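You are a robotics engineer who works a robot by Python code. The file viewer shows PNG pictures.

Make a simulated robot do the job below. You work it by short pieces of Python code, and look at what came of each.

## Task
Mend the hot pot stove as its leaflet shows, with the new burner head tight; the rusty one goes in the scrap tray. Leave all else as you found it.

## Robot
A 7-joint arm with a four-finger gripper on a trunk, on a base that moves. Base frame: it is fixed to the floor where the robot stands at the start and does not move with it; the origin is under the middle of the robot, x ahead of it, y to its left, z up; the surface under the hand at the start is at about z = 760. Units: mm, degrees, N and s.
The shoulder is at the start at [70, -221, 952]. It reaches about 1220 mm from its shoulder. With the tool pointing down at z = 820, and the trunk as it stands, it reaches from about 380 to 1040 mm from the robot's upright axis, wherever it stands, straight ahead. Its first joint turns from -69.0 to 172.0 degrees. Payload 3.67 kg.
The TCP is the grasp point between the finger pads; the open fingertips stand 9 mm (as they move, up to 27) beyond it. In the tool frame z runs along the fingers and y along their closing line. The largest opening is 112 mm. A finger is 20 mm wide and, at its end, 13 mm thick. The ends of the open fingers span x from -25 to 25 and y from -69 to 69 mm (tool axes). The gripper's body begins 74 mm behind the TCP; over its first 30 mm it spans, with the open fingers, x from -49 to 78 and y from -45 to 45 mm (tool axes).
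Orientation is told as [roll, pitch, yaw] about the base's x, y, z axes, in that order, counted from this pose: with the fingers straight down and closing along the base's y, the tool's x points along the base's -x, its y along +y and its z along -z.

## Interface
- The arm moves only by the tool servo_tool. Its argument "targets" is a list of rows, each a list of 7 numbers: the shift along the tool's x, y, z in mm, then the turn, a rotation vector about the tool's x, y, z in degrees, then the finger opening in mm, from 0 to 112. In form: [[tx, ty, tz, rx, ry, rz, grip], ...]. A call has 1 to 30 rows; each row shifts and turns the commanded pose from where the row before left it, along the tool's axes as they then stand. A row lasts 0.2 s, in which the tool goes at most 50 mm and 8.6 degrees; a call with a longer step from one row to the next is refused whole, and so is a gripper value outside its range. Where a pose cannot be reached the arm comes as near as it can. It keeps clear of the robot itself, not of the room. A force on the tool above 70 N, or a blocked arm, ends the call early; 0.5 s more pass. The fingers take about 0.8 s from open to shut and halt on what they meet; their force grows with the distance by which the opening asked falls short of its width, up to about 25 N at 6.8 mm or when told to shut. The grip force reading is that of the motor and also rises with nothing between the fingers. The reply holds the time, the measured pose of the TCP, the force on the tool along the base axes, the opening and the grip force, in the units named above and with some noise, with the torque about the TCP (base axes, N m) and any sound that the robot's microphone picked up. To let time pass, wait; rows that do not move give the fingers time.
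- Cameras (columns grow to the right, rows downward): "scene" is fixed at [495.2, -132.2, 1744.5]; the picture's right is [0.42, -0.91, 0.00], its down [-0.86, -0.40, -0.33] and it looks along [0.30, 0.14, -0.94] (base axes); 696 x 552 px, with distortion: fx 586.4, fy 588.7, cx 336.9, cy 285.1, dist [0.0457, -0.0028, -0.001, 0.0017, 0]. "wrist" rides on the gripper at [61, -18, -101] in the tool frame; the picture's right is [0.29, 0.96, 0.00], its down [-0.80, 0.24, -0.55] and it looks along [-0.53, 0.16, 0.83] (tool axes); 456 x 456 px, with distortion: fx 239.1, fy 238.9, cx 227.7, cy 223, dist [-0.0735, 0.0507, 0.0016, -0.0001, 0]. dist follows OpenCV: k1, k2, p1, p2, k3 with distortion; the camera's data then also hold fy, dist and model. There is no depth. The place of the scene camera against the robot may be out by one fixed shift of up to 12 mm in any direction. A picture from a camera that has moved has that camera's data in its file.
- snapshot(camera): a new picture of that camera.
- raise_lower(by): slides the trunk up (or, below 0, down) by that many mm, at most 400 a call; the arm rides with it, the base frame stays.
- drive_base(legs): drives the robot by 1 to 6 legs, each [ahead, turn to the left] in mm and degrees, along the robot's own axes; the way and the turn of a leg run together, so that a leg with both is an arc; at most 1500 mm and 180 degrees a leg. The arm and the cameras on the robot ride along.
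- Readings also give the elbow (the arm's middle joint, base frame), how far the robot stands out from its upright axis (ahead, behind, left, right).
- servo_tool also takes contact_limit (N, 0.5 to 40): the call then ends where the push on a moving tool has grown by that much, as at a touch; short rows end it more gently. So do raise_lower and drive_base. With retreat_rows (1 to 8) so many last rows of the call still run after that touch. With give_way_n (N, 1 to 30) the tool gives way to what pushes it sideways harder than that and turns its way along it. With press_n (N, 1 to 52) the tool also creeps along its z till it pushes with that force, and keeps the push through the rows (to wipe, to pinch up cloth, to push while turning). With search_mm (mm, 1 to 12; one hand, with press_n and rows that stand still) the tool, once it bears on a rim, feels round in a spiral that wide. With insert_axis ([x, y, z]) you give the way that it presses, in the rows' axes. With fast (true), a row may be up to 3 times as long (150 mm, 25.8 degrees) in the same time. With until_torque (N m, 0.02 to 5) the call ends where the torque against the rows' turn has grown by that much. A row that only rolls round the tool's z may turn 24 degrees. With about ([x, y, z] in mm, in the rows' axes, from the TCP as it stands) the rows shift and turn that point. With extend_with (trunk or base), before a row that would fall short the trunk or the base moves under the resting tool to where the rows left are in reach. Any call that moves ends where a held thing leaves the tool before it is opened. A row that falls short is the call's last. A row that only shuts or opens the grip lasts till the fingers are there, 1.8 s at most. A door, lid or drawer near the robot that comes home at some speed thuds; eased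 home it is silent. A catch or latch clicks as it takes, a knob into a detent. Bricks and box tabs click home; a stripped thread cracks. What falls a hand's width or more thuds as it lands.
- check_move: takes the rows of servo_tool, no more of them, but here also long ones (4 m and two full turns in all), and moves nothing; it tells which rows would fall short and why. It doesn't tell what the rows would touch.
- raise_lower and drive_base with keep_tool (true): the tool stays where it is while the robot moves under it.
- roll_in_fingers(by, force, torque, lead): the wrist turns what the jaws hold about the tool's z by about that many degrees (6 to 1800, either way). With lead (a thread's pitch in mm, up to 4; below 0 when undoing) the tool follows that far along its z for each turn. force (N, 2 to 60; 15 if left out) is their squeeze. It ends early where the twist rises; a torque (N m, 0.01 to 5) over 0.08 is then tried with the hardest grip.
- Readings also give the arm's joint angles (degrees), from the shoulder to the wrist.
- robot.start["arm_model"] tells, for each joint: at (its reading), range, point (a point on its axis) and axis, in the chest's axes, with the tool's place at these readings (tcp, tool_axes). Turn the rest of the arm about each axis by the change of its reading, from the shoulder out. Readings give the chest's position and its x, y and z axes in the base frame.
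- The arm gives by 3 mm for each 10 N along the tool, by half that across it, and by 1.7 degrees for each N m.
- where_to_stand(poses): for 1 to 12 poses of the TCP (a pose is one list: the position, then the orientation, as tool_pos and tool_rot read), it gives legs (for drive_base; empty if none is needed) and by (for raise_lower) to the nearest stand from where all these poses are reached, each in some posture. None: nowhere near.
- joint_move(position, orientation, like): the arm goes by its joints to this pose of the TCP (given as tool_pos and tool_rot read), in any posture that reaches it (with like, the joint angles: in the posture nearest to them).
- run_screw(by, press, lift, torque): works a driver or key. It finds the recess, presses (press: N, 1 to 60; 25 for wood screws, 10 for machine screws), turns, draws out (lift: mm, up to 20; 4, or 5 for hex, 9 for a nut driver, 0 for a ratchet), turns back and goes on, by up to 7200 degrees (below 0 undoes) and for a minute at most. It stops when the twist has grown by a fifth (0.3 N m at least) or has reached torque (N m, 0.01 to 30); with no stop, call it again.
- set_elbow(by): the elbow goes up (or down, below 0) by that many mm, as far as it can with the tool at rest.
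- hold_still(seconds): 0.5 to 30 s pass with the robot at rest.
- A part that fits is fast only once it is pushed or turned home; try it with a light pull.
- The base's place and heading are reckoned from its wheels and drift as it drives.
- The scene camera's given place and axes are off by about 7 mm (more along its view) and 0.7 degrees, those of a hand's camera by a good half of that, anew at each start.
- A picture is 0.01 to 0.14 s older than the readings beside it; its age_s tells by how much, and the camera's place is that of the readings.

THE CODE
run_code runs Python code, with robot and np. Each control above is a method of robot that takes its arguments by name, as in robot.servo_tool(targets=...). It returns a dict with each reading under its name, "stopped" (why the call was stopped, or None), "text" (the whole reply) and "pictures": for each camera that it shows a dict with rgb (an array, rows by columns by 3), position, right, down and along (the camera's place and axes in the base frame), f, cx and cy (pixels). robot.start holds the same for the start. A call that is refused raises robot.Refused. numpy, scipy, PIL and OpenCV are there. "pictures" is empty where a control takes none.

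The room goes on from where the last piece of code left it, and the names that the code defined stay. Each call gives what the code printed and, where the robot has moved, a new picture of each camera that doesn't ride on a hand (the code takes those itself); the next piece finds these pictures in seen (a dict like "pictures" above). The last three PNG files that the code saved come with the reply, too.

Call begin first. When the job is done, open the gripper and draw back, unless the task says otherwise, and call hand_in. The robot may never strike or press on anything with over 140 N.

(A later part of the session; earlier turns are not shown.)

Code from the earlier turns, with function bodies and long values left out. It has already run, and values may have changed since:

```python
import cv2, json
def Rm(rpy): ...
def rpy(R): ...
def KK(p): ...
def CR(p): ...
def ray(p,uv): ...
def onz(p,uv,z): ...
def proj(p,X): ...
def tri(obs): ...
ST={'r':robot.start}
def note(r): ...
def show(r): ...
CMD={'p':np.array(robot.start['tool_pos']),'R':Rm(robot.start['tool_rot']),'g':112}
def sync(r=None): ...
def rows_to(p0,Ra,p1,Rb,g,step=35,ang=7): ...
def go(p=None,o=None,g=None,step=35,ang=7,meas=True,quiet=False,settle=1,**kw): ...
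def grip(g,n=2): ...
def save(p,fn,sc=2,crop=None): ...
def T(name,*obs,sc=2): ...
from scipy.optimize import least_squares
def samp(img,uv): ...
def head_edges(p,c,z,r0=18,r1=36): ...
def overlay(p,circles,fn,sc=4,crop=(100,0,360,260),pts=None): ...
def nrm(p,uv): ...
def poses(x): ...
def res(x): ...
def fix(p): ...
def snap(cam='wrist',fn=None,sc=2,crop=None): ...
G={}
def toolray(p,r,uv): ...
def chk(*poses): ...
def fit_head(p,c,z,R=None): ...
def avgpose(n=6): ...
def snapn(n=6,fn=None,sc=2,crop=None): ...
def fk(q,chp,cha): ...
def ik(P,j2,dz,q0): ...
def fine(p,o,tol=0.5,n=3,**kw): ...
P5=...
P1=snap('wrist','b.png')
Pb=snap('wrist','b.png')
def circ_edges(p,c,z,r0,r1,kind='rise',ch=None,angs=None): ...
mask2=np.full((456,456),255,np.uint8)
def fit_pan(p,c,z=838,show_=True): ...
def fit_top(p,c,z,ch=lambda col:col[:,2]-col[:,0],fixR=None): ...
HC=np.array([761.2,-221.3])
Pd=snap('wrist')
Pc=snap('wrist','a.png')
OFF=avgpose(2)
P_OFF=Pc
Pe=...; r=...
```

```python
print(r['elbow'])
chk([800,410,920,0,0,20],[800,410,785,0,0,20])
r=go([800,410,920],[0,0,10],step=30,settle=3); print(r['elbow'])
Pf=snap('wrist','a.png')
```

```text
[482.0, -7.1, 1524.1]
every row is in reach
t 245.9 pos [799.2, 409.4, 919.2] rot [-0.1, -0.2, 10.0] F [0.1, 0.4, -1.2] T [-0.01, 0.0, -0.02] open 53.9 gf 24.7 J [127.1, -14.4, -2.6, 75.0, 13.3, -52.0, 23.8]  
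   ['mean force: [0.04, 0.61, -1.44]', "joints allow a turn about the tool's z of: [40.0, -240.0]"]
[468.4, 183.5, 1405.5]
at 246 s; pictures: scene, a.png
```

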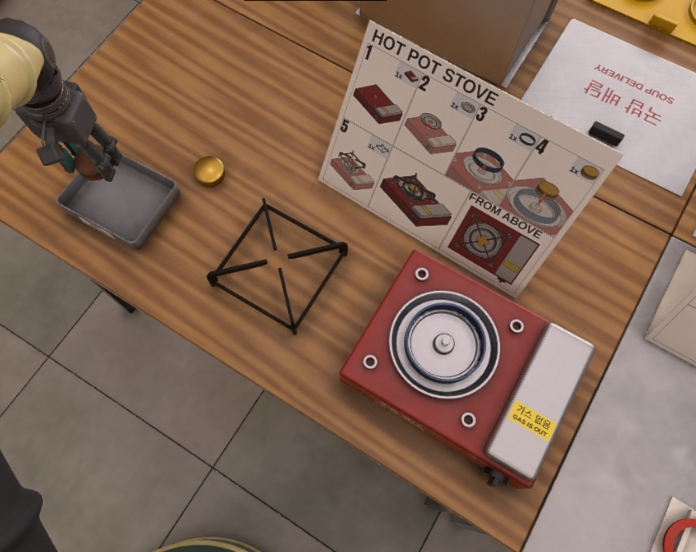

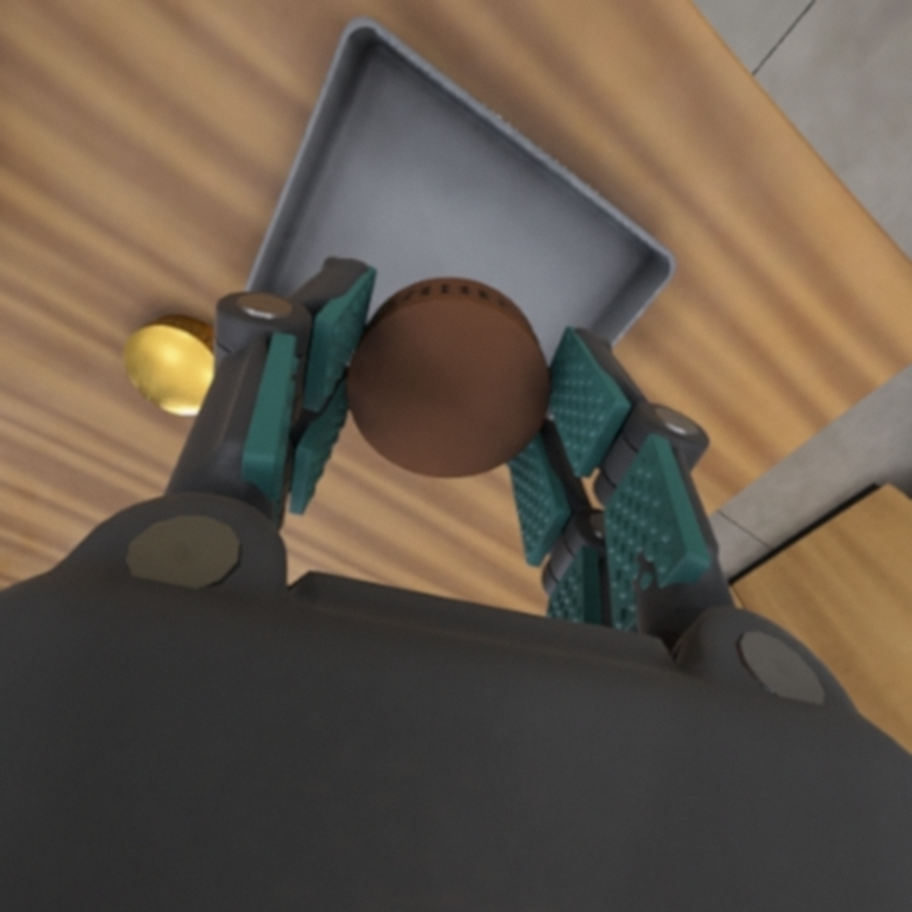

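```python
r=go([800,410,812],[0,0,10],step=20,settle=2)
r=go([800,410,780],[0,0,10],step=2.5,contact_limit=3,settle=0)
show(avgpose(1))
if r['stopped']:
    r=grip(60,2); r=grip(70,2)
    r=go([800,410,880],[0,0,10],step=15,settle=2)
    Pf=snap('wrist','a.png')
    r=go([914,290,860],[0,0,10],g=80,settle=3)
    N4=snap('wrist','b.png')
```

```text
t 247.6 pos [800.7, 412.3, 812.6] rot [-0.1, -0.3, 10.0] F [-0.2, 0.1, -1.3] T [-0.01, 0.02, 0.02] open 53.9 gf 24.8 J [119.0, -14.5, -3.0, 73.6, 13.2, -45.5, 24.0]  
   ['mean force: [0.16, 0.24, -1.33]', "joints allow a turn about the tool's z of: [160.0, -240.0]"]
t 250.1 pos [800.2, 410.9, 794.7] rot [0.1, 0.2, 9.9] F [-0.3, 0.1, -1.0] T [-0.06, 0.01, 0.01] open 53.9 gf 25.0 J [117.5, -14.2, -2.9, 73.1, 13.2, -44.8, 23.8] STOP stopped in row 10: the force on the tool changed by as much as was asked; the commanded pose now lies on the row's line, as far along as the tool got
   ["joints allow a turn about the tool's z of: [160.0, -240.0]", "stopped in row 10: the force on the tool changed by as much as was asked; the commanded pose now lies on the row's line, as far along as the tool got"]
t 250.6 pos [799.7, 410.5, 794.6] rot [0.2, 0.2, 9.9] F [-0.3, 0.0, -0.7] T [0.0, 0.03, -0.02] open 53.9 gf 24.6 J [117.6, -14.2, -2.9, 73.3, 13.2, -44.6, 23.8]  
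   ['mean force: [-0.28, -0.3, -1.34]']
t 251.3 pos [800.0, 410.5, 794.4] rot [0.2, 0.2, 9.9] F [-0.3, 0.3, -0.5] T [0.0, -0.03, -0.02] open 59.5 gf 0.1 J [117.6, -14.1, -2.9, 73.2, 13.2, -44.7, 23.8]  
   ['mean force: [0.05, 0.01, -0.13]', "joints allow a turn about the tool's z of: [160.0, -240.0]"]
t 252.1 pos [800.2, 410.5, 795.1] rot [0.2, 0.2, 9.9] F [0.8, -0.3, -1.0] T [-0.03, -0.02, 0.01] open 69.5 gf 0.1 J [117.6, -14.1, -2.9, 73.2, 13.2, -44.8, 23.8]  
   ['mean force: [-0.11, 0.07, -0.03]', "joints allow a turn about the tool's z of: [160.0, -240.0]"]
t 253.9 pos [799.7, 408.9, 879.5] rot [0.2, 0.2, 9.9] F [0.7, -0.7, -0.2] T [0.0, 0.06, 0.0] open 69.5 gf 0.0 J [124.3, -13.9, -2.2, 75.0, 12.9, -49.5, 23.9]  
   ['mean force: [-0.13, 0.19, -0.1]', "joints allow a turn about the tool's z of: [50.0, -240.0]"]
t 255.9 pos [914.8, 290.3, 861.2] rot [-0.3, -0.3, 10.4] F [0.2, -1.0, 0.9] T [-0.02, 0.02, 0.0] open 79.4 gf 0.1 J [120.0, -3.2, -6.5, 70.1, 8.8, -50.2, 15.4]  
   ['mean force: [0.41, -0.28, 0.14]', "joints allow a turn about the tool's z of: [180.0, -220.0]"]
at 256 s; pictures: scene, a.png, b.png
```

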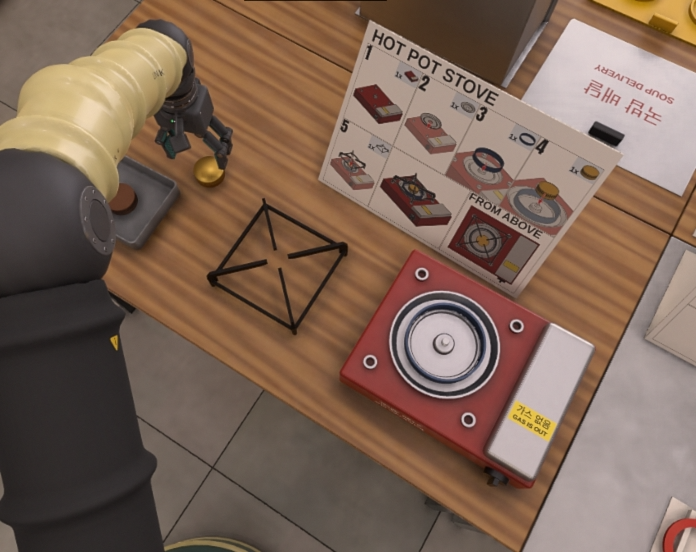

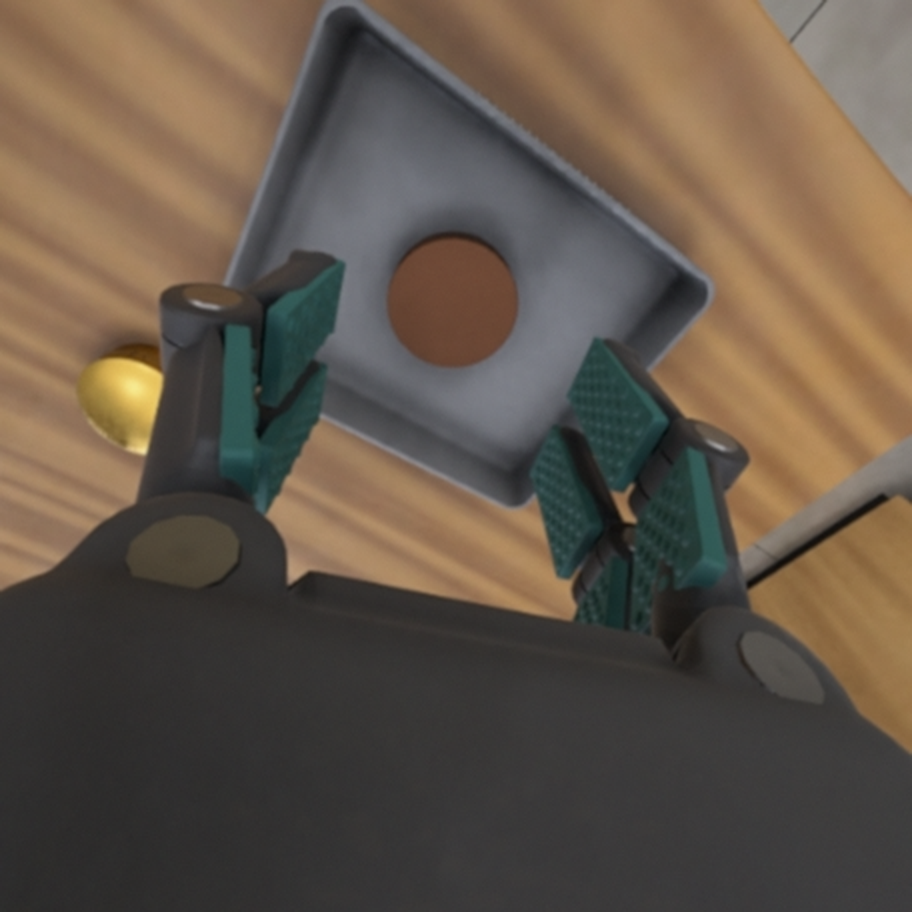

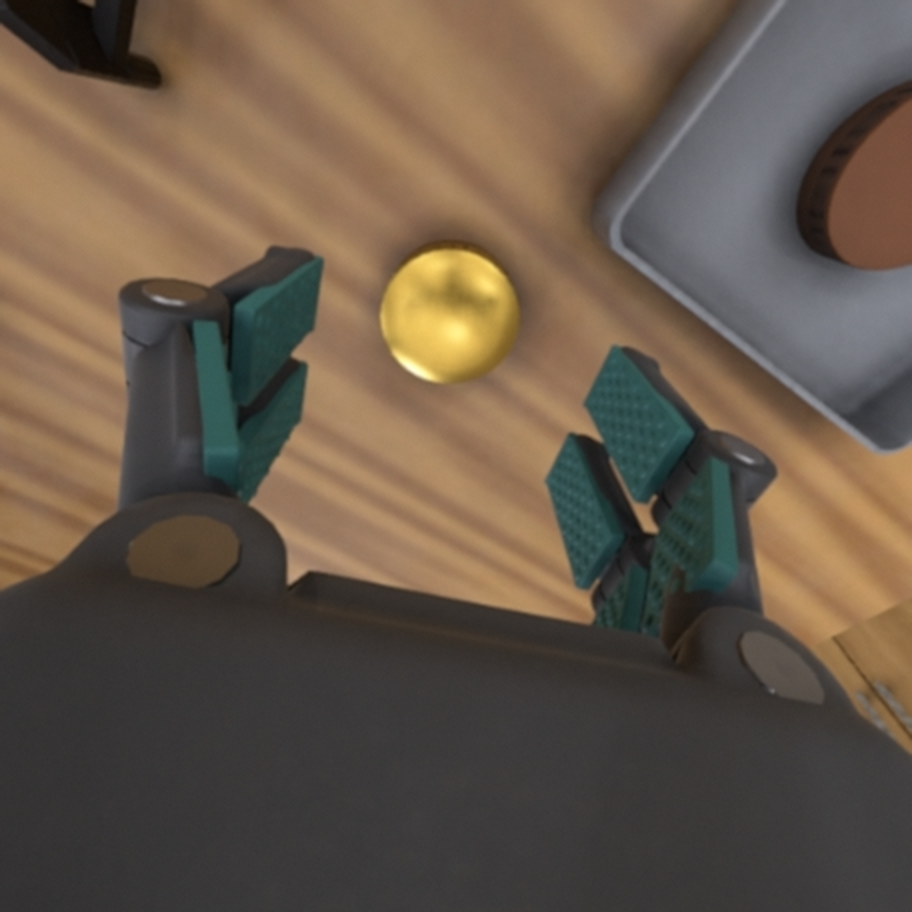

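```python
yel=lambda col:-(col[:,0]+col[:,1]-1.5*col[:,2])
for z in (778,780,782): print(z); c=fit_top(N4,(914,290),z,yel)
r=go([*c[:2],815],[0,0,10],step=15,settle=3)
N5=snap('wrist','a.png')
for z in (778,780,782): print(z); c=fit_top(N5,c,z,yel)
c=fit_top(N5,c,780,yel)
overlay(N5,[(*c[:2],780,28),(*c[:2],760,28)],'b.png',crop=(120,80,330,290),sc=5)
```

```text
778
top 66 [917.17, 289.64, 28.13]
780
top 66 [916.49, 289.35, 27.82]
782
top 66 [915.88, 289.08, 27.54]
t 257.3 pos [915.0, 288.6, 815.4] rot [0.1, 0.0, 9.9] F [1.1, -0.5, 0.0] T [0.02, 0.01, 0.01] open 79.4 gf 0.1 J [116.6, -2.7, -6.1, 69.3, 9.1, -47.7, 15.5]  
   ['mean force: [-0.28, 0.13, -0.1]', "joints allow a turn about the tool's z of: [180.0, -220.0]"]
778
top 63 [918.11, 288.99, 28.15]
780
top 60 [917.24, 288.55, 27.82]
782
top 54 [916.46, 288.2, 27.39]
top 59 [917.22, 288.57, 27.81]
at 257 s; pictures: scene, a.png, b.png
```

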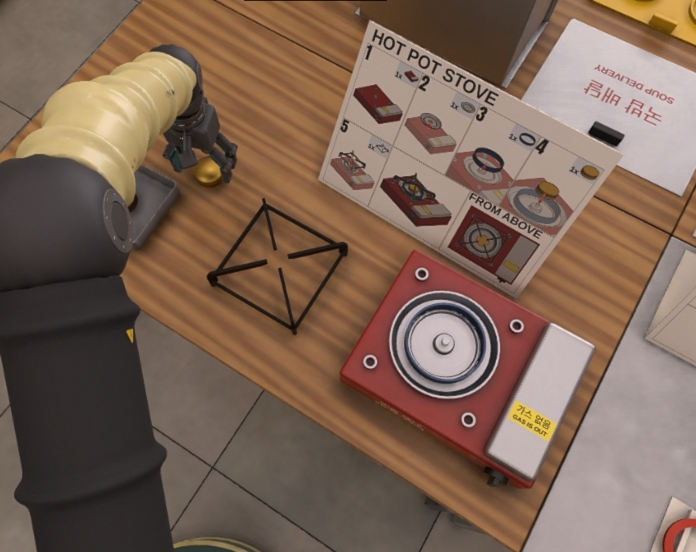

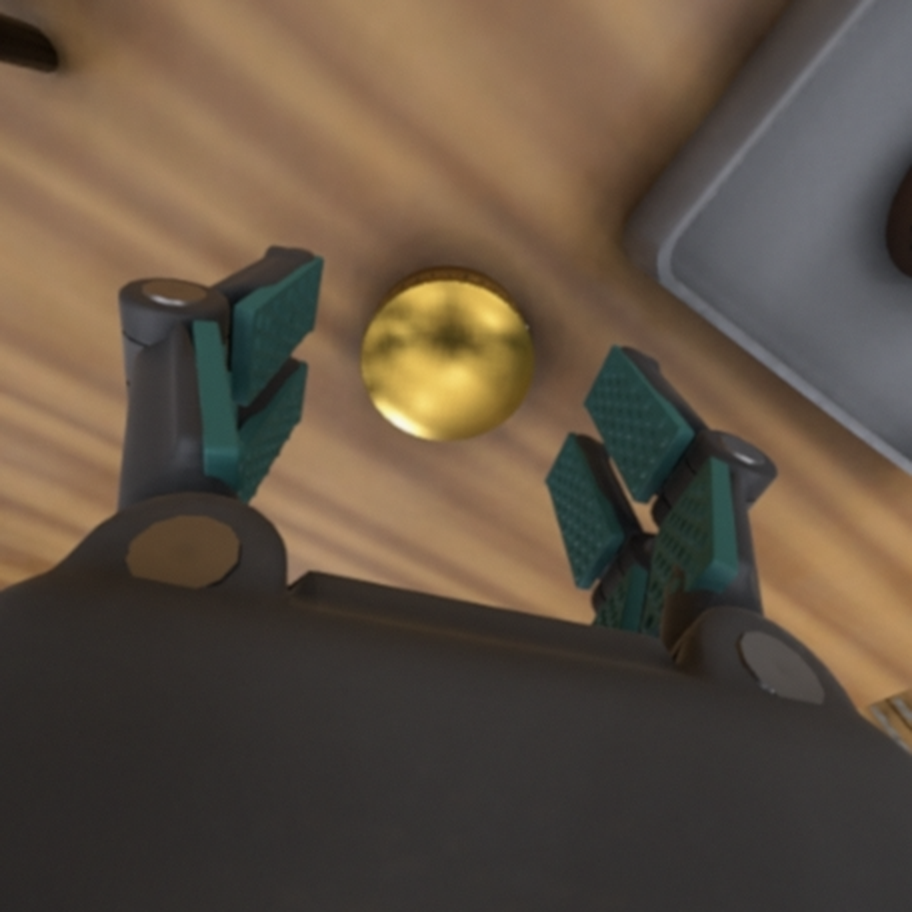

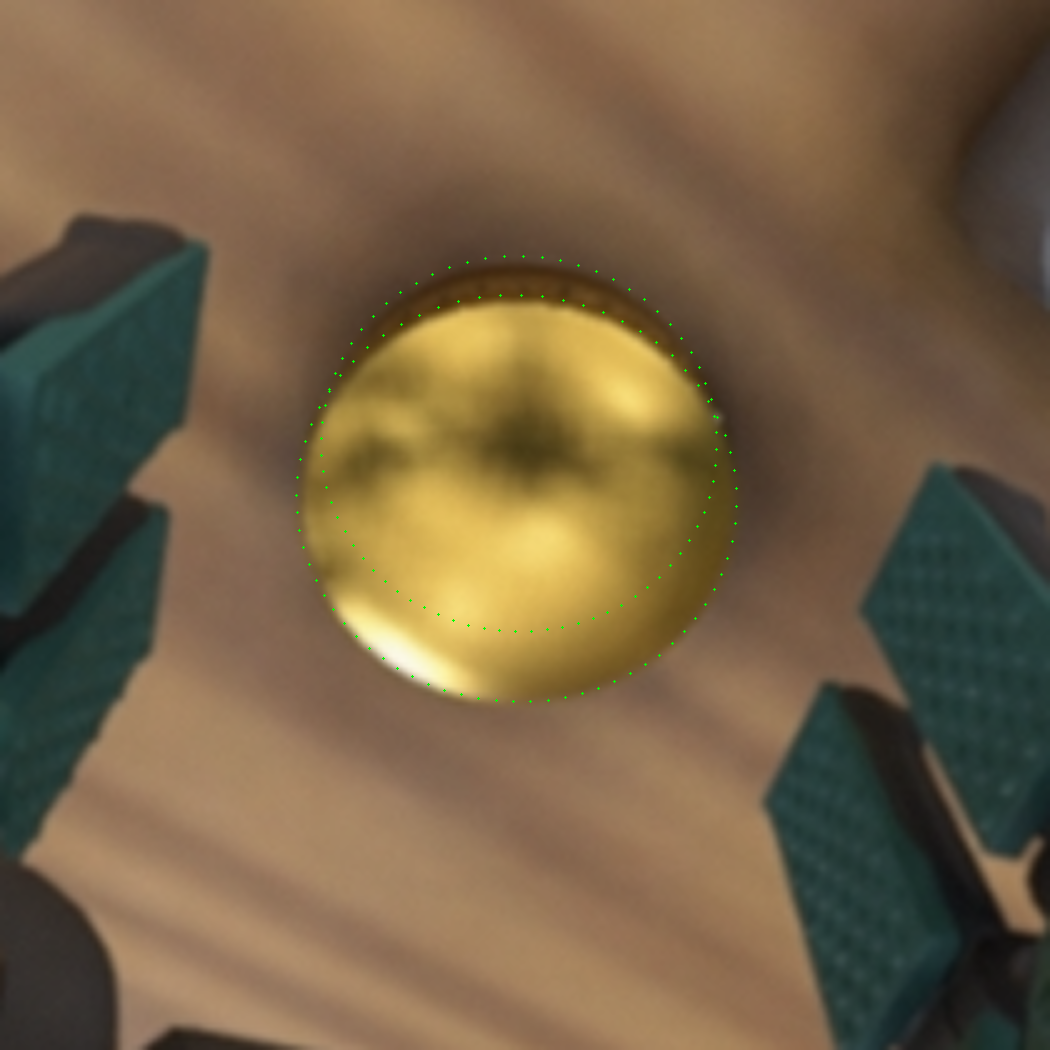

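```python
NC=np.array([917.2,288.7])
r=go([*NC,800],[0,0,10],g=72,step=8,settle=2,quiet=True)
r=go([*NC,788],[0,0,10],step=3,contact_limit=4,settle=2)
N6=snap('wrist','a.png'); c=fit_top(N6,NC,780,yel); show(avgpose(2))
```

```text
t 259.6 pos [917.0, 288.5, 788.6] rot [-0.4, 0.1, 10.4] F [-0.1, 1.0, 0.3] T [-0.04, 0.02, -0.05] open 71.7 gf 0.0 J [114.2, -2.6, -6.3, 67.8, 8.8, -47.1, 15.3]  
   ['mean force: [0.11, -0.2, 0.33]', "joints allow a turn about the tool's z of: [180.0, -220.0]"]
top 33 [921.05, 288.36, 24.86]
t 260.6 pos [917.0, 288.6, 788.6] rot [-0.4, 0.1, 10.4] F [-0.4, -0.5, -0.45] T [0.005, 0.01, -0.015] open 71.7 gf 0.1 J [114.2, -2.6, -6.2, 67.8, 8.8, -47.0, 15.3]  
   ['mean force: [-0.31, 0.07, 0.26]']
at 261 s; pictures: scene, a.png
```

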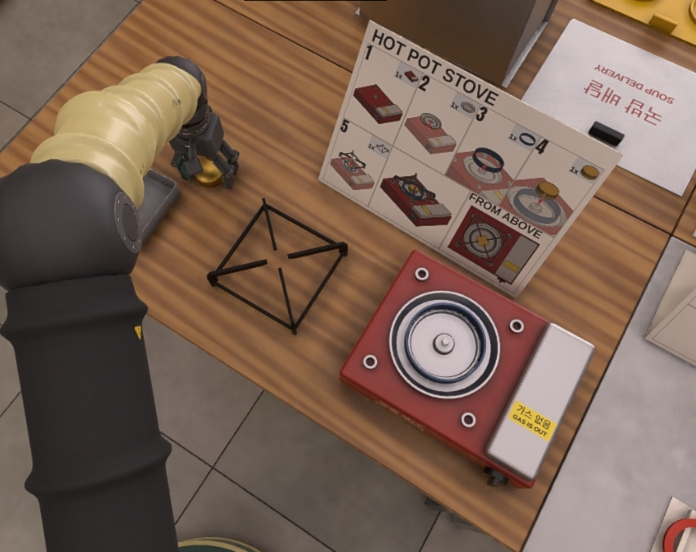

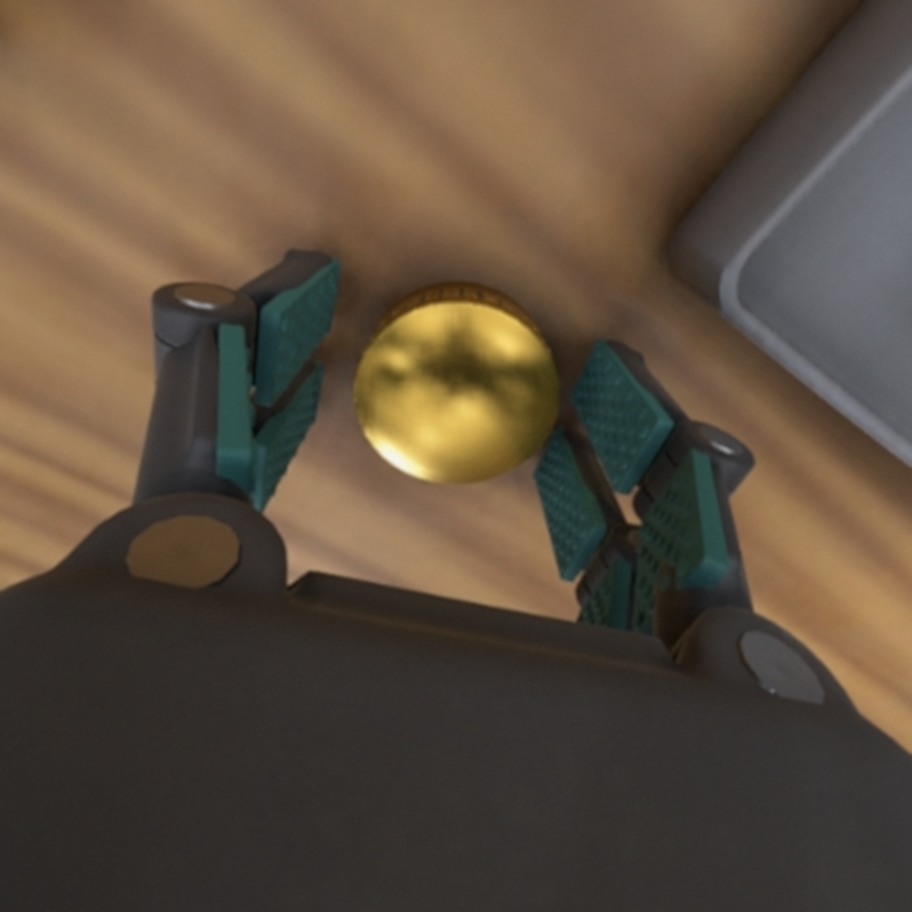

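```python
r=grip(58,2); r=grip(52,3); r=grip(40,3)
GN=avgpose(1)
r=go([*NC,830],None,step=8,settle=2)
N7=snap('wrist','a.png')
r=go([880,270,950],[0,0,10],quiet=True)
r=go([790,-150,950],[0,0,40],step=30,settle=3); print(r['elbow'])
Pg=snap('wrist','b.png')
```

```text
t 261.4 pos [918.6, 288.4, 787.7] rot [-0.4, 0.1, 10.4] F [-0.9, -0.4, 0.6] T [-0.01, -0.02, 0.01] open 57.6 gf 0.1 J [114.2, -2.5, -6.2, 68.0, 8.8, -46.9, 15.3]  
   ['mean force: [0.17, -0.16, -0.21]', "joints allow a turn about the tool's z of: [180.0, -220.0]"]
t 262.4 pos [917.3, 288.5, 788.7] rot [-0.4, 0.2, 10.4] F [-0.3, -0.4, -0.3] T [-0.04, 0.02, 0.01] open 53.8 gf 5.6 J [114.2, -2.6, -6.2, 67.9, 8.8, -47.0, 15.3]  
   ['mean force: [0.03, 0.01, -0.09]', "joints allow a turn about the tool's z of: [180.0, -220.0]"]
t 263.4 pos [917.8, 288.4, 788.9] rot [-0.2, -0.3, 10.4] F [-0.3, -0.4, 0.2] T [0.0, 0.0, -0.02] open 53.8 gf 24.2 J [114.4, -2.6, -6.2, 68.2, 8.8, -46.4, 15.3]  
   ['mean force: [-0.15, -0.1, 0.11]', "joints allow a turn about the tool's z of: [180.0, -220.0]"]
t 265.7 pos [917.3, 287.8, 829.3] rot [-0.2, -0.2, 10.4] F [-0.4, 0.6, -1.5] T [-0.01, 0.01, 0.0] open 53.8 gf 23.7 J [117.7, -2.7, -6.2, 69.5, 8.6, -48.5, 15.3]  
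   ['mean force: [-0.2, -0.08, -1.58]', "joints allow a turn about the tool's z of: [180.0, -220.0]"]
t 270.8 pos [787.0, -148.5, 947.2] rot [0.1, 0.0, 39.5] F [0.8, -0.4, -1.6] T [0.06, 0.0, 0.0] open 53.8 gf 23.9 J [154.3, 22.8, -23.5, 113.3, -14.8, -34.7, -26.6]  
   ['mean force: [-0.03, -0.18, -1.41]', "joints allow a turn about the tool's z of: [270.0, -190.0]"]
[490.3, -209.4, 1545.6]
at 271 s; pictures: scene, a.png, b.png
```

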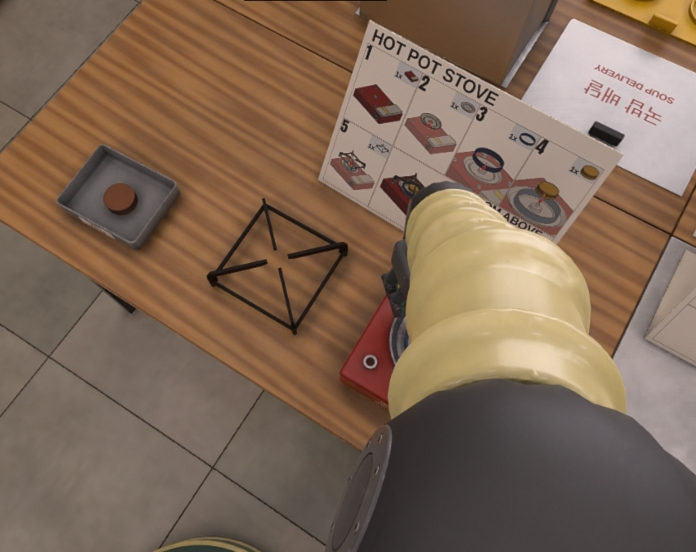

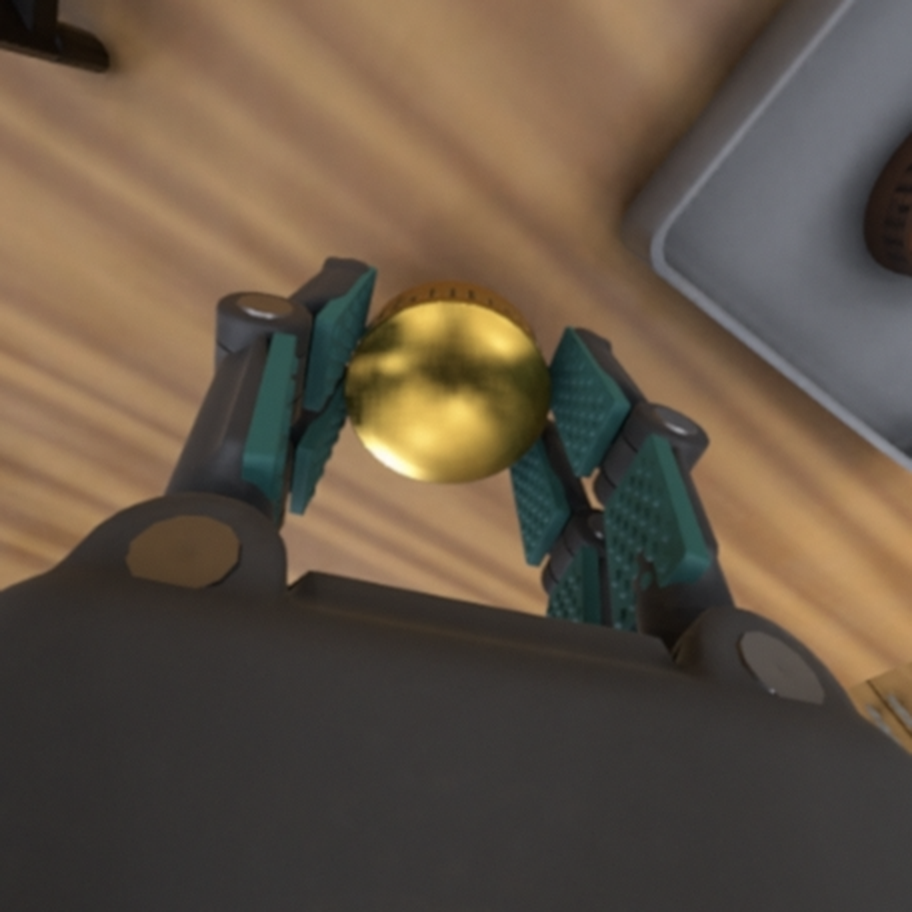

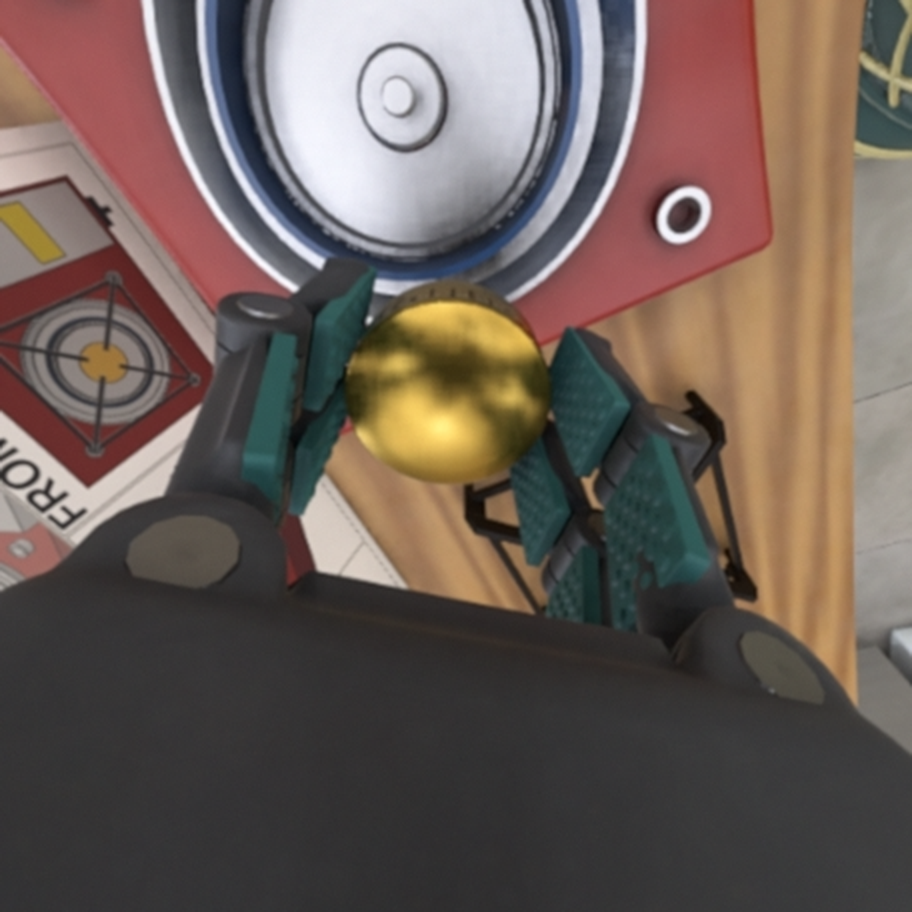

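```python
SD=T('stud',(Pe,(297,181)),(Pg,(396,96)))
for z in (850,853,856): print(onz(Pg,np.array([396.5,96.5])/2-.5,z),onz(Pe,np.array([297.5,181.5])/2-.5,z))
HC=np.array([761.6,-220.7])
r=go([*HC,930],[0,0,100],ang=8.5,quiet=True)
r=go([*HC,905],[0,0,175],ang=8.5,settle=3); print(r['elbow'])
q=avgpose(3); show(q)
Ph=snap('wrist','a.png'); c=fit_pan(Ph,HC,843.5)
def pan_tool(p,z=843.5):
    c=fit_pan(p,HC,z,False); C=CR(p)
    Rt=C.T@MOUNT_R; pt=p['position']-Rt@MOUNT_T
    return Rt.T@(np.r_[c[:2],z]-pt),c[2],pt
p_,r_=G[112]; Rt=Rm(r_['tool_rot']); MOUNT_R=CR(p_)@Rt; MOUNT_T=Rt.T@(p_['position']-r_['tool_pos']); print(MOUNT_T)
np.set_printoptions(precision=2)
for n,p in (('on thread',Pb),('off',P_OFF),('now',Ph)): print(n,pan_tool(p))
```

```text
stud [ 763.4 -223.3  848.9] [array([-0.1, -0.4]), array([-0.1,  0.4])]
[ 763.2 -223.3  850. ] [ 763.5 -222.9  850. ]
[ 763. -223.  853.] [ 763.1 -222.1  853. ]
[ 762.8 -222.7  856. ] [ 762.6 -221.2  856. ]
t 275.6 pos [762.2, -220.6, 905.7] rot [-0.1, 0.2, 175.1] F [0.0, 0.0, -1.7] T [0.01, 0.02, 0.03] open 53.8 gf 23.6 J [164.6, 43.6, -22.8, 116.6, -52.1, -40.2, -137.9]  
   ['mean force: [0.09, 0.25, -1.45]', "joints allow a turn about the tool's z of: [360.0, -40.0]"]
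[478.9, -394.8, 1476.1]
t 277.1 pos [762.2, -220.37, 905.8] rot [-0.1, 0.2, 175.1] F [0.0, 0.07, -1.7] T [0.01, 0.017, 0.0] open 53.8 gf 23.9 J [164.6, 43.6, -22.8, 116.6, -52.1, -40.2, -137.8]  
   ['mean force: [-0.21, 0.21, -1.45]']
pan 58 [760.49, -221.58, 86.69] 0.1
[  59.3  -16.2 -106.8]
on thread (array([-0.94, -0.08, 27.12]), np.float64(87.62623451368906), array([ 763.25, -219.16,  870.62]))
off (array([-0.28, -0.39, 42.02]), np.float64(86.99170504102807), array([ 762.03, -221.64,  885.52]))
now (array([-1.58,  0.13, 59.  ]), np.float64(86.68659377269171), array([ 761.75, -221.7 ,  902.51]))
at 277 s; pictures: scene, a.png
```

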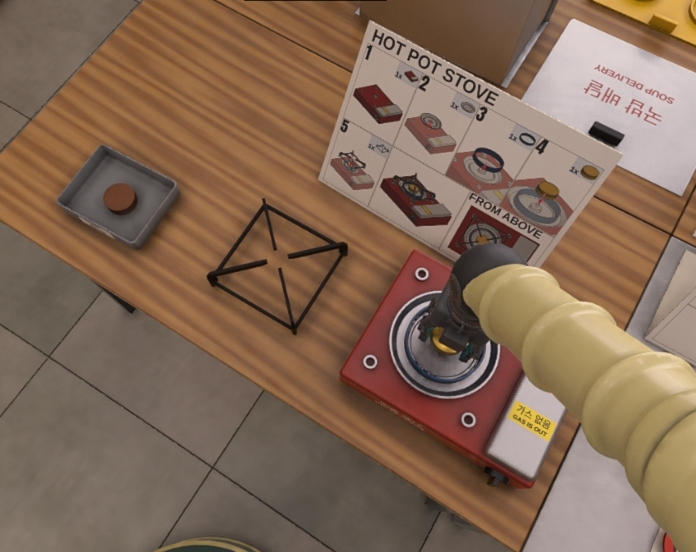

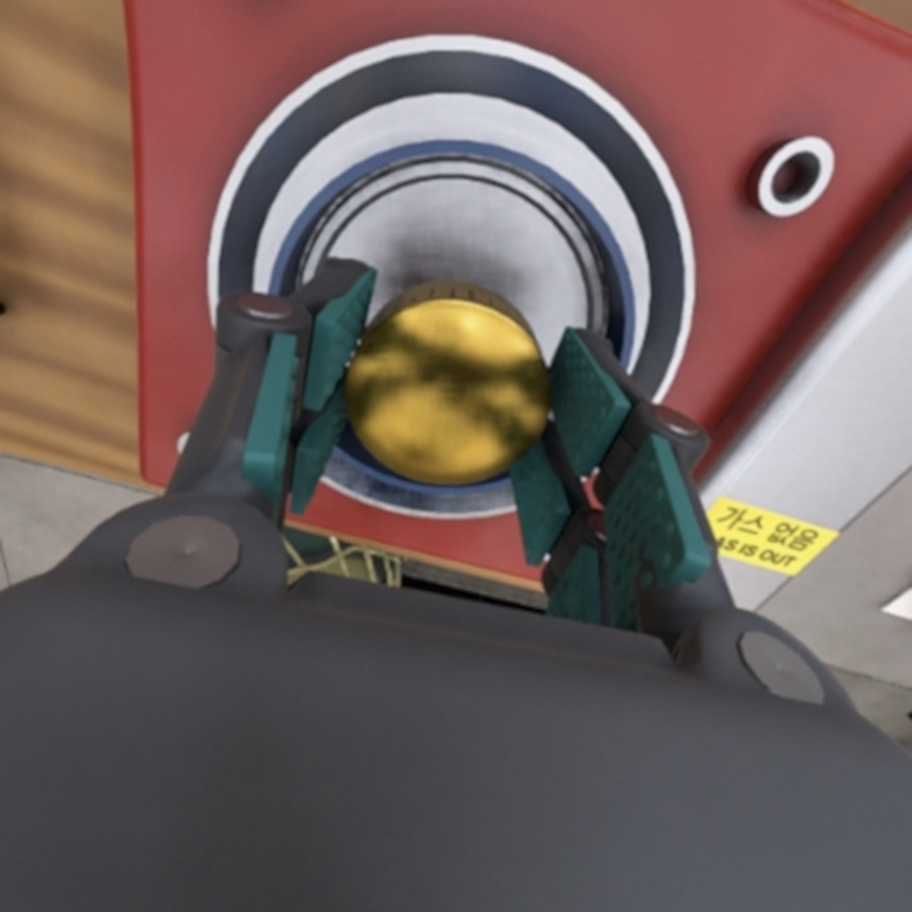

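```python
def pan_rel(p,Rp=87.5):
    z=843.5
    for i in range(4):
        v,Rr,pt=pan_tool(p,z); h=p['position'][2]-z; z=p['position'][2]-h*Rp/Rr
    v,Rr,pt=pan_tool(p,z); return v
for n,p in (('on thread',Pb),('loose',Pd),('off',P_OFF),('now',Ph)): print(n,pan_rel(p))
r=go([761.6,-220.7,888],[0,0,175],step=4,contact_limit=3,settle=3)
q=avgpose(2); show(q)
Ph=snap('wrist','a.png'); print(pan_rel(Ph))
```

```text
on thread [-0.86 -0.1  26.92]
loose [-1.64  1.49 35.08]
off [-0.62 -0.3  42.87]
now [-2.11  0.28 60.54]
t 278.9 pos [762.3, -221.4, 887.1] rot [0.1, -0.4, 175.0] F [-0.1, 0.3, -1.5] T [-0.01, 0.04, -0.01] open 53.8 gf 23.5 J [162.5, 44.1, -22.5, 116.5, -52.7, -38.9, -137.3]  
   ['mean force: [-0.02, 0.1, -1.62]', "joints allow a turn about the tool's z of: [360.0, -40.0]"]
t 280.0 pos [762.3, -221.4, 887.2] rot [0.1, -0.4, 175.0] F [-0.2, 0.3, -1.75] T [-0.015, -0.015, -0.01] open 53.8 gf 23.9 J [162.5, 44.1, -22.5, 116.5, -52.7, -38.9, -137.3]  
   ['mean force: [0.08, 0.21, -1.23]']
[-0.4  -0.79 42.22]
at 280 s; pictures: scene, a.png
```

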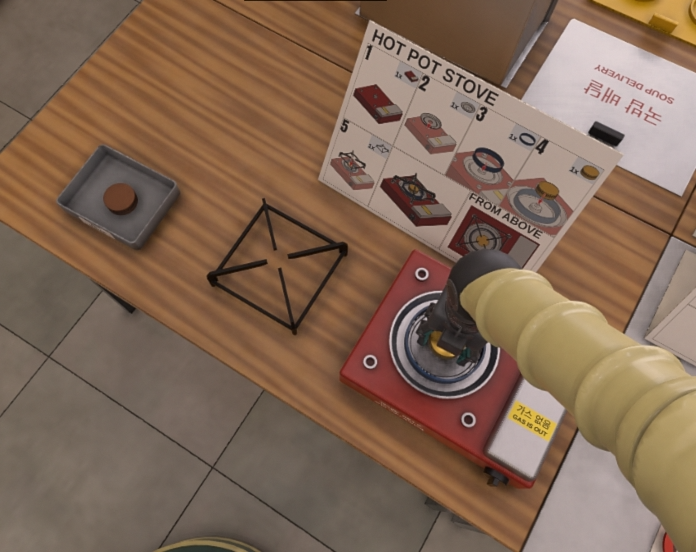

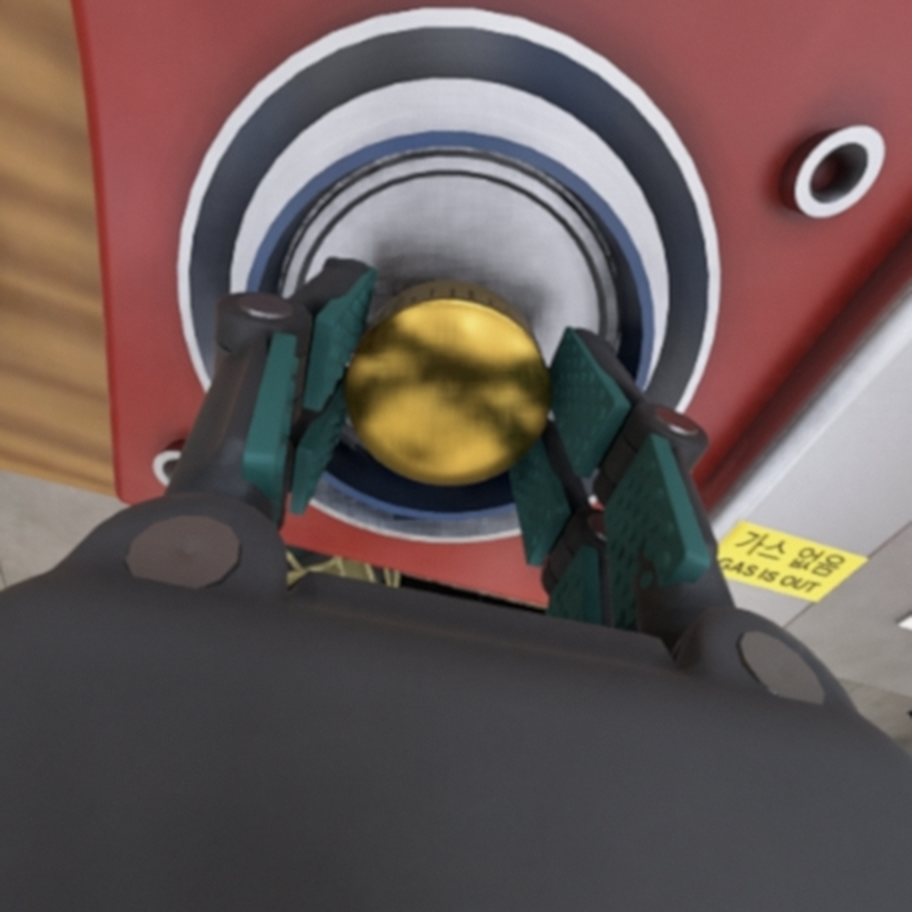

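```python
r=note(robot.servo_tool(targets=[[0.1,-0.15,1,0,0,0,40]]*3+[[0,0,1,0,0,0,40]]*12,contact_limit=4)); show(r)
q=avgpose(2); show(q)
Ph=snap('wrist','a.png'); print(pan_rel(Ph))
```

```text
t 282.1 pos [760.7, -221.1, 880.5] rot [0.1, -0.4, 175.0] F [-1.0, 1.8, -0.7] T [0.01, -0.01, 0.01] open 53.8 gf 24.1 J [161.7, 44.3, -22.4, 116.3, -53.0, -38.3, -137.1] STOP stopped in row 8: the force on the tool changed by as much as was asked; the commanded pose now lies on the row's line, as far along as the tool got
   ["joints allow a turn about the tool's z of: [360.0, -40.0]", "stopped in row 8: the force on the tool changed by as much as was asked; the commanded pose now lies on the row's line, as far along as the tool got"]
t 283.1 pos [760.7, -221.1, 880.5] rot [0.05, -0.4, 175.0] F [-1.8, 2.6, -1.35] T [0.015, -0.035, 0.005] open 53.8 gf 23.8 J [161.7, 44.3, -22.4, 116.3, -53.0, -38.3, -137.1]  
   ['mean force: [-1.46, 2.41, -1.55]']
[-1.46 -0.37 35.31]
at 283 s; pictures: scene, a.png
```

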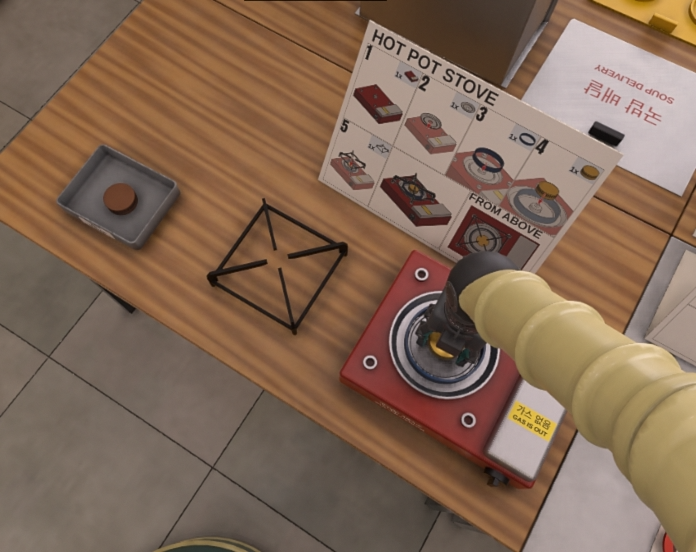

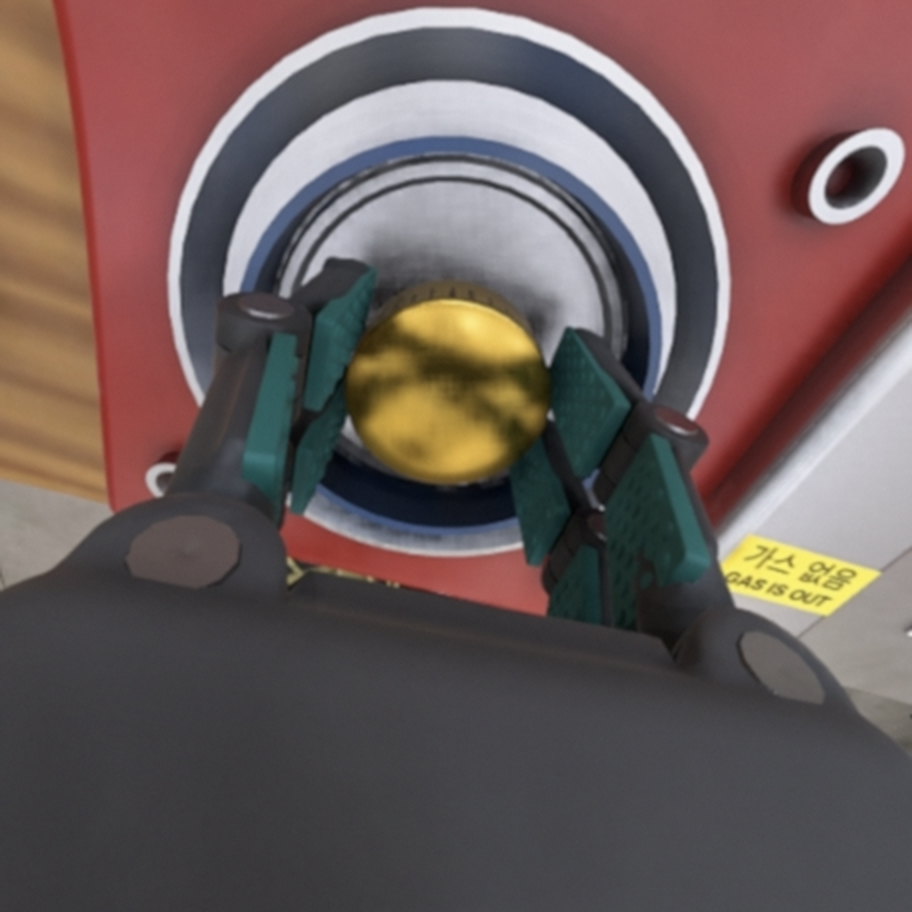

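```python
def brief(r): print(r['t'],r['tool_pos'],r['tool_rot'],'F',r['contact_force'],'T',r['torque'],r['opening'],r['stopped'],[l for l in r['text'].split('\n') if ('mean' in l or 'sound' in l or 'heard' in l)])
def meanF(r):
    for l in r['text'].split('\n'):
        if l.startswith('mean force'): return np.array(json.loads(l.split(':')[1]))
    return np.array(r['contact_force'])
def relieve(r,k=0.12,lim=0.6):
    F=meanF(r); d=np.r_[F[:2]*k,0]; 
    if np.linalg.norm(d)>lim: d*=lim/np.linalg.norm(d)
    return Rm(r['tool_rot']).T@d
d=relieve(q)
r=note(robot.servo_tool(targets=[[d[0],d[1],0,0,0,0,40]]+[[0,0,0,0,0,0,40]]*4,press_n=4)); brief(r)
for i in range(6):
    d=relieve(r)
    r=note(robot.servo_tool(targets=[[d[0],d[1],0,0,0,0,40]]+[[0,0,0.06,0,0,8,40]]*4+[[0,0,0,0,0,0,40]]*3,press_n=4,until_torque=0.25)); brief(r)
    if r['stopped']: break
Ph=snap('wrist','a.png'); print(pan_rel(Ph))
```

```text
284.4 [760.7, -221.0, 880.5] [0.1, -0.4, 175.0] F [0.6, -0.6, 1.6] T [0.03, -0.01, 0.0] 53.8 None ['mean force: [0.06, -1.46, 3.0]']
286.2 [760.6, -221.3, 880.3] [0.1, -0.3, 143.0] F [0.7, -1.9, 2.4] T [0.01, 0.0, -0.06] 53.8 None ['mean force: [1.28, -0.35, 2.81]']
288.0 [760.4, -221.4, 880.2] [0.1, -0.2, 111.3] F [-1.8, -4.1, 2.4] T [-0.01, 0.01, 0.06] 53.8 None ['mean force: [0.45, -3.31, 2.32]']
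289.9 [760.2, -221.4, 880.0] [0.0, -0.1, 78.8] F [-0.8, 1.7, 2.7] T [-0.02, 0.0, 0.05] 53.8 None ['mean force: [-1.26, 0.95, 2.98]']
291.7 [760.7, -222.4, 879.6] [0.1, 0.3, 47.0] F [-1.0, 1.1, 2.8] T [0.02, -0.09, -0.03] 53.8 None ['mean force: [-1.14, 1.11, 3.0]']
293.5 [760.6, -222.3, 879.4] [0.3, 0.3, 14.8] F [-1.5, 1.0, 3.3] T [-0.05, 0.03, 0.03] 53.8 None ['mean force: [-2.15, 0.43, 2.95]']
295.3 [760.5, -222.1, 879.2] [0.0, 0.1, -16.7] F [-0.7, 0.5, 1.8] T [-0.01, 0.0, -0.03] 53.8 None ['mean force: [-1.48, 1.73, 2.46]']
[-1.49  0.02 34.2 ]
at 295 s; pictures: scene, a.png
```

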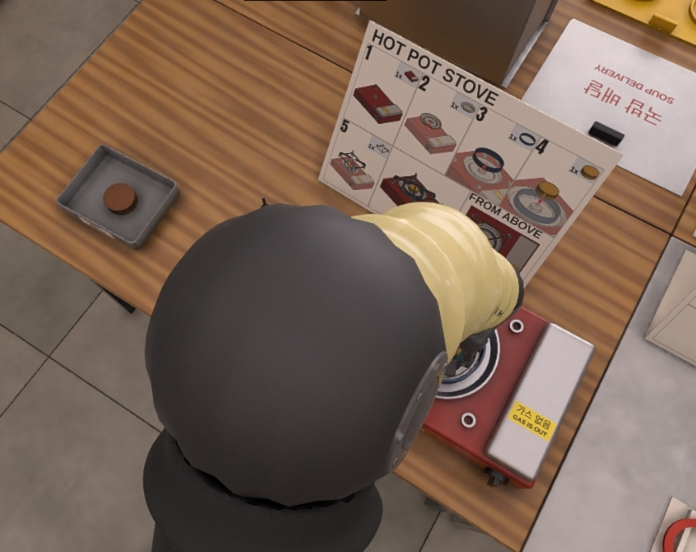

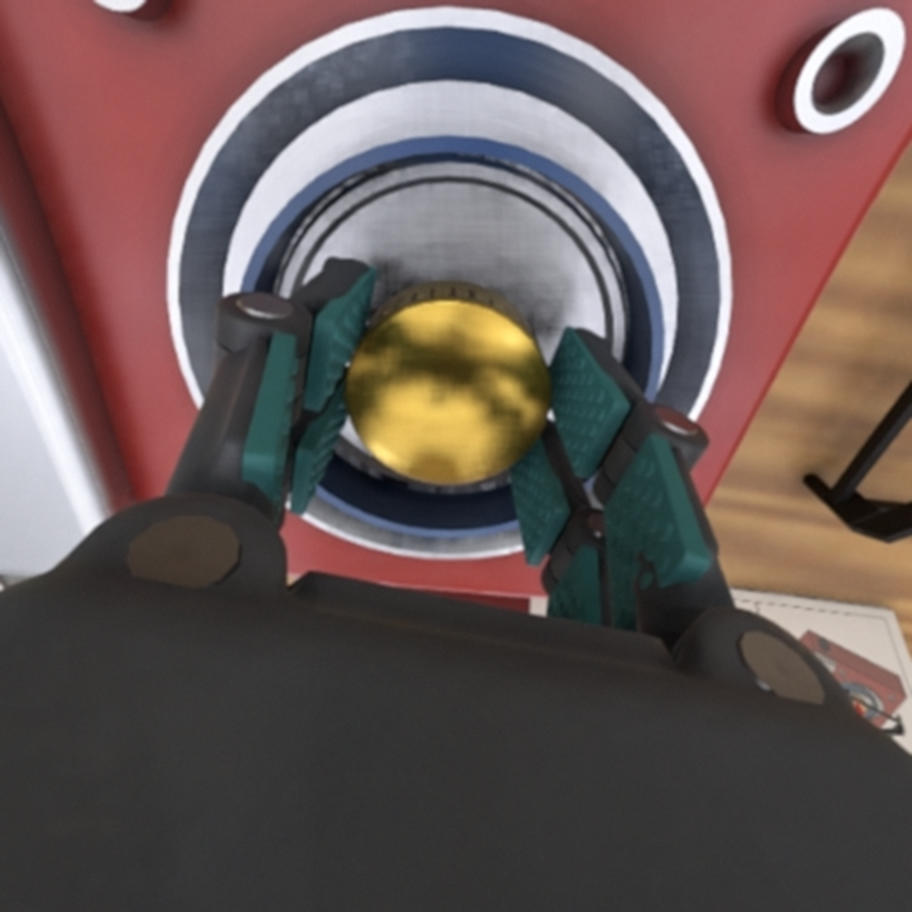

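```python
TOT=192
def turn(n,press=3,tq=0.15):
    global TOT
    r=ST['r']
    for i in range(n):
        d=relieve(r); y0=r['tool_rot'][2]
        r=note(robot.servo_tool(targets=[[d[0],d[1],0,0,0,0,40]]+[[0,0,0.055,0,0,8,40]]*4+[[0,0,0,0,0,0,40]]*3,press_n=press,until_torque=tq)); 
        TOT+=(y0-r['tool_rot'][2]+180)%360-180
        print(round(TOT),end=' '); brief(r)
        if r['stopped']: return r
    return r
ST['r']=r
r=turn(1)
r=note(robot.servo_tool(targets=[[0,0,-0.8,0,0,0,40]]*3+[[0,0,0,0,0,0,40]]*3)); brief(r)
r=note(robot.servo_tool(targets=[[0,0,0.6,0,0,0,40]]*2+[[0,0,0,0,0,0,40]]*3)); brief(r); print(r['elbow'],r['joint angles'])
```

```text
224 297.1 [760.6, -222.0, 879.1] [-0.1, 0.1, -49.2] F [-1.5, -0.3, 0.9] T [0.21, -0.11, -0.04] 53.8 None ['mean force: [-1.58, 0.44, 0.69]']
298.4 [760.6, -222.0, 879.1] [-0.1, 0.1, -49.2] F [-2.6, 1.9, -4.6] T [-0.01, -0.06, 0.0] 53.8 None ['mean force: [-1.51, 1.64, -4.46]']
299.5 [760.6, -222.0, 879.1] [0.0, 0.1, -49.2] F [-1.3, 1.4, -1.2] T [0.01, -0.03, -0.02] 53.8 None ['mean force: [-1.91, 1.72, -1.74]']
[536.5, -63.6, 1498.5] [139.3, 10.7, -40.2, 116.6, 38.1, -30.7, 9.4]
at 300 s; pictures: scene
```

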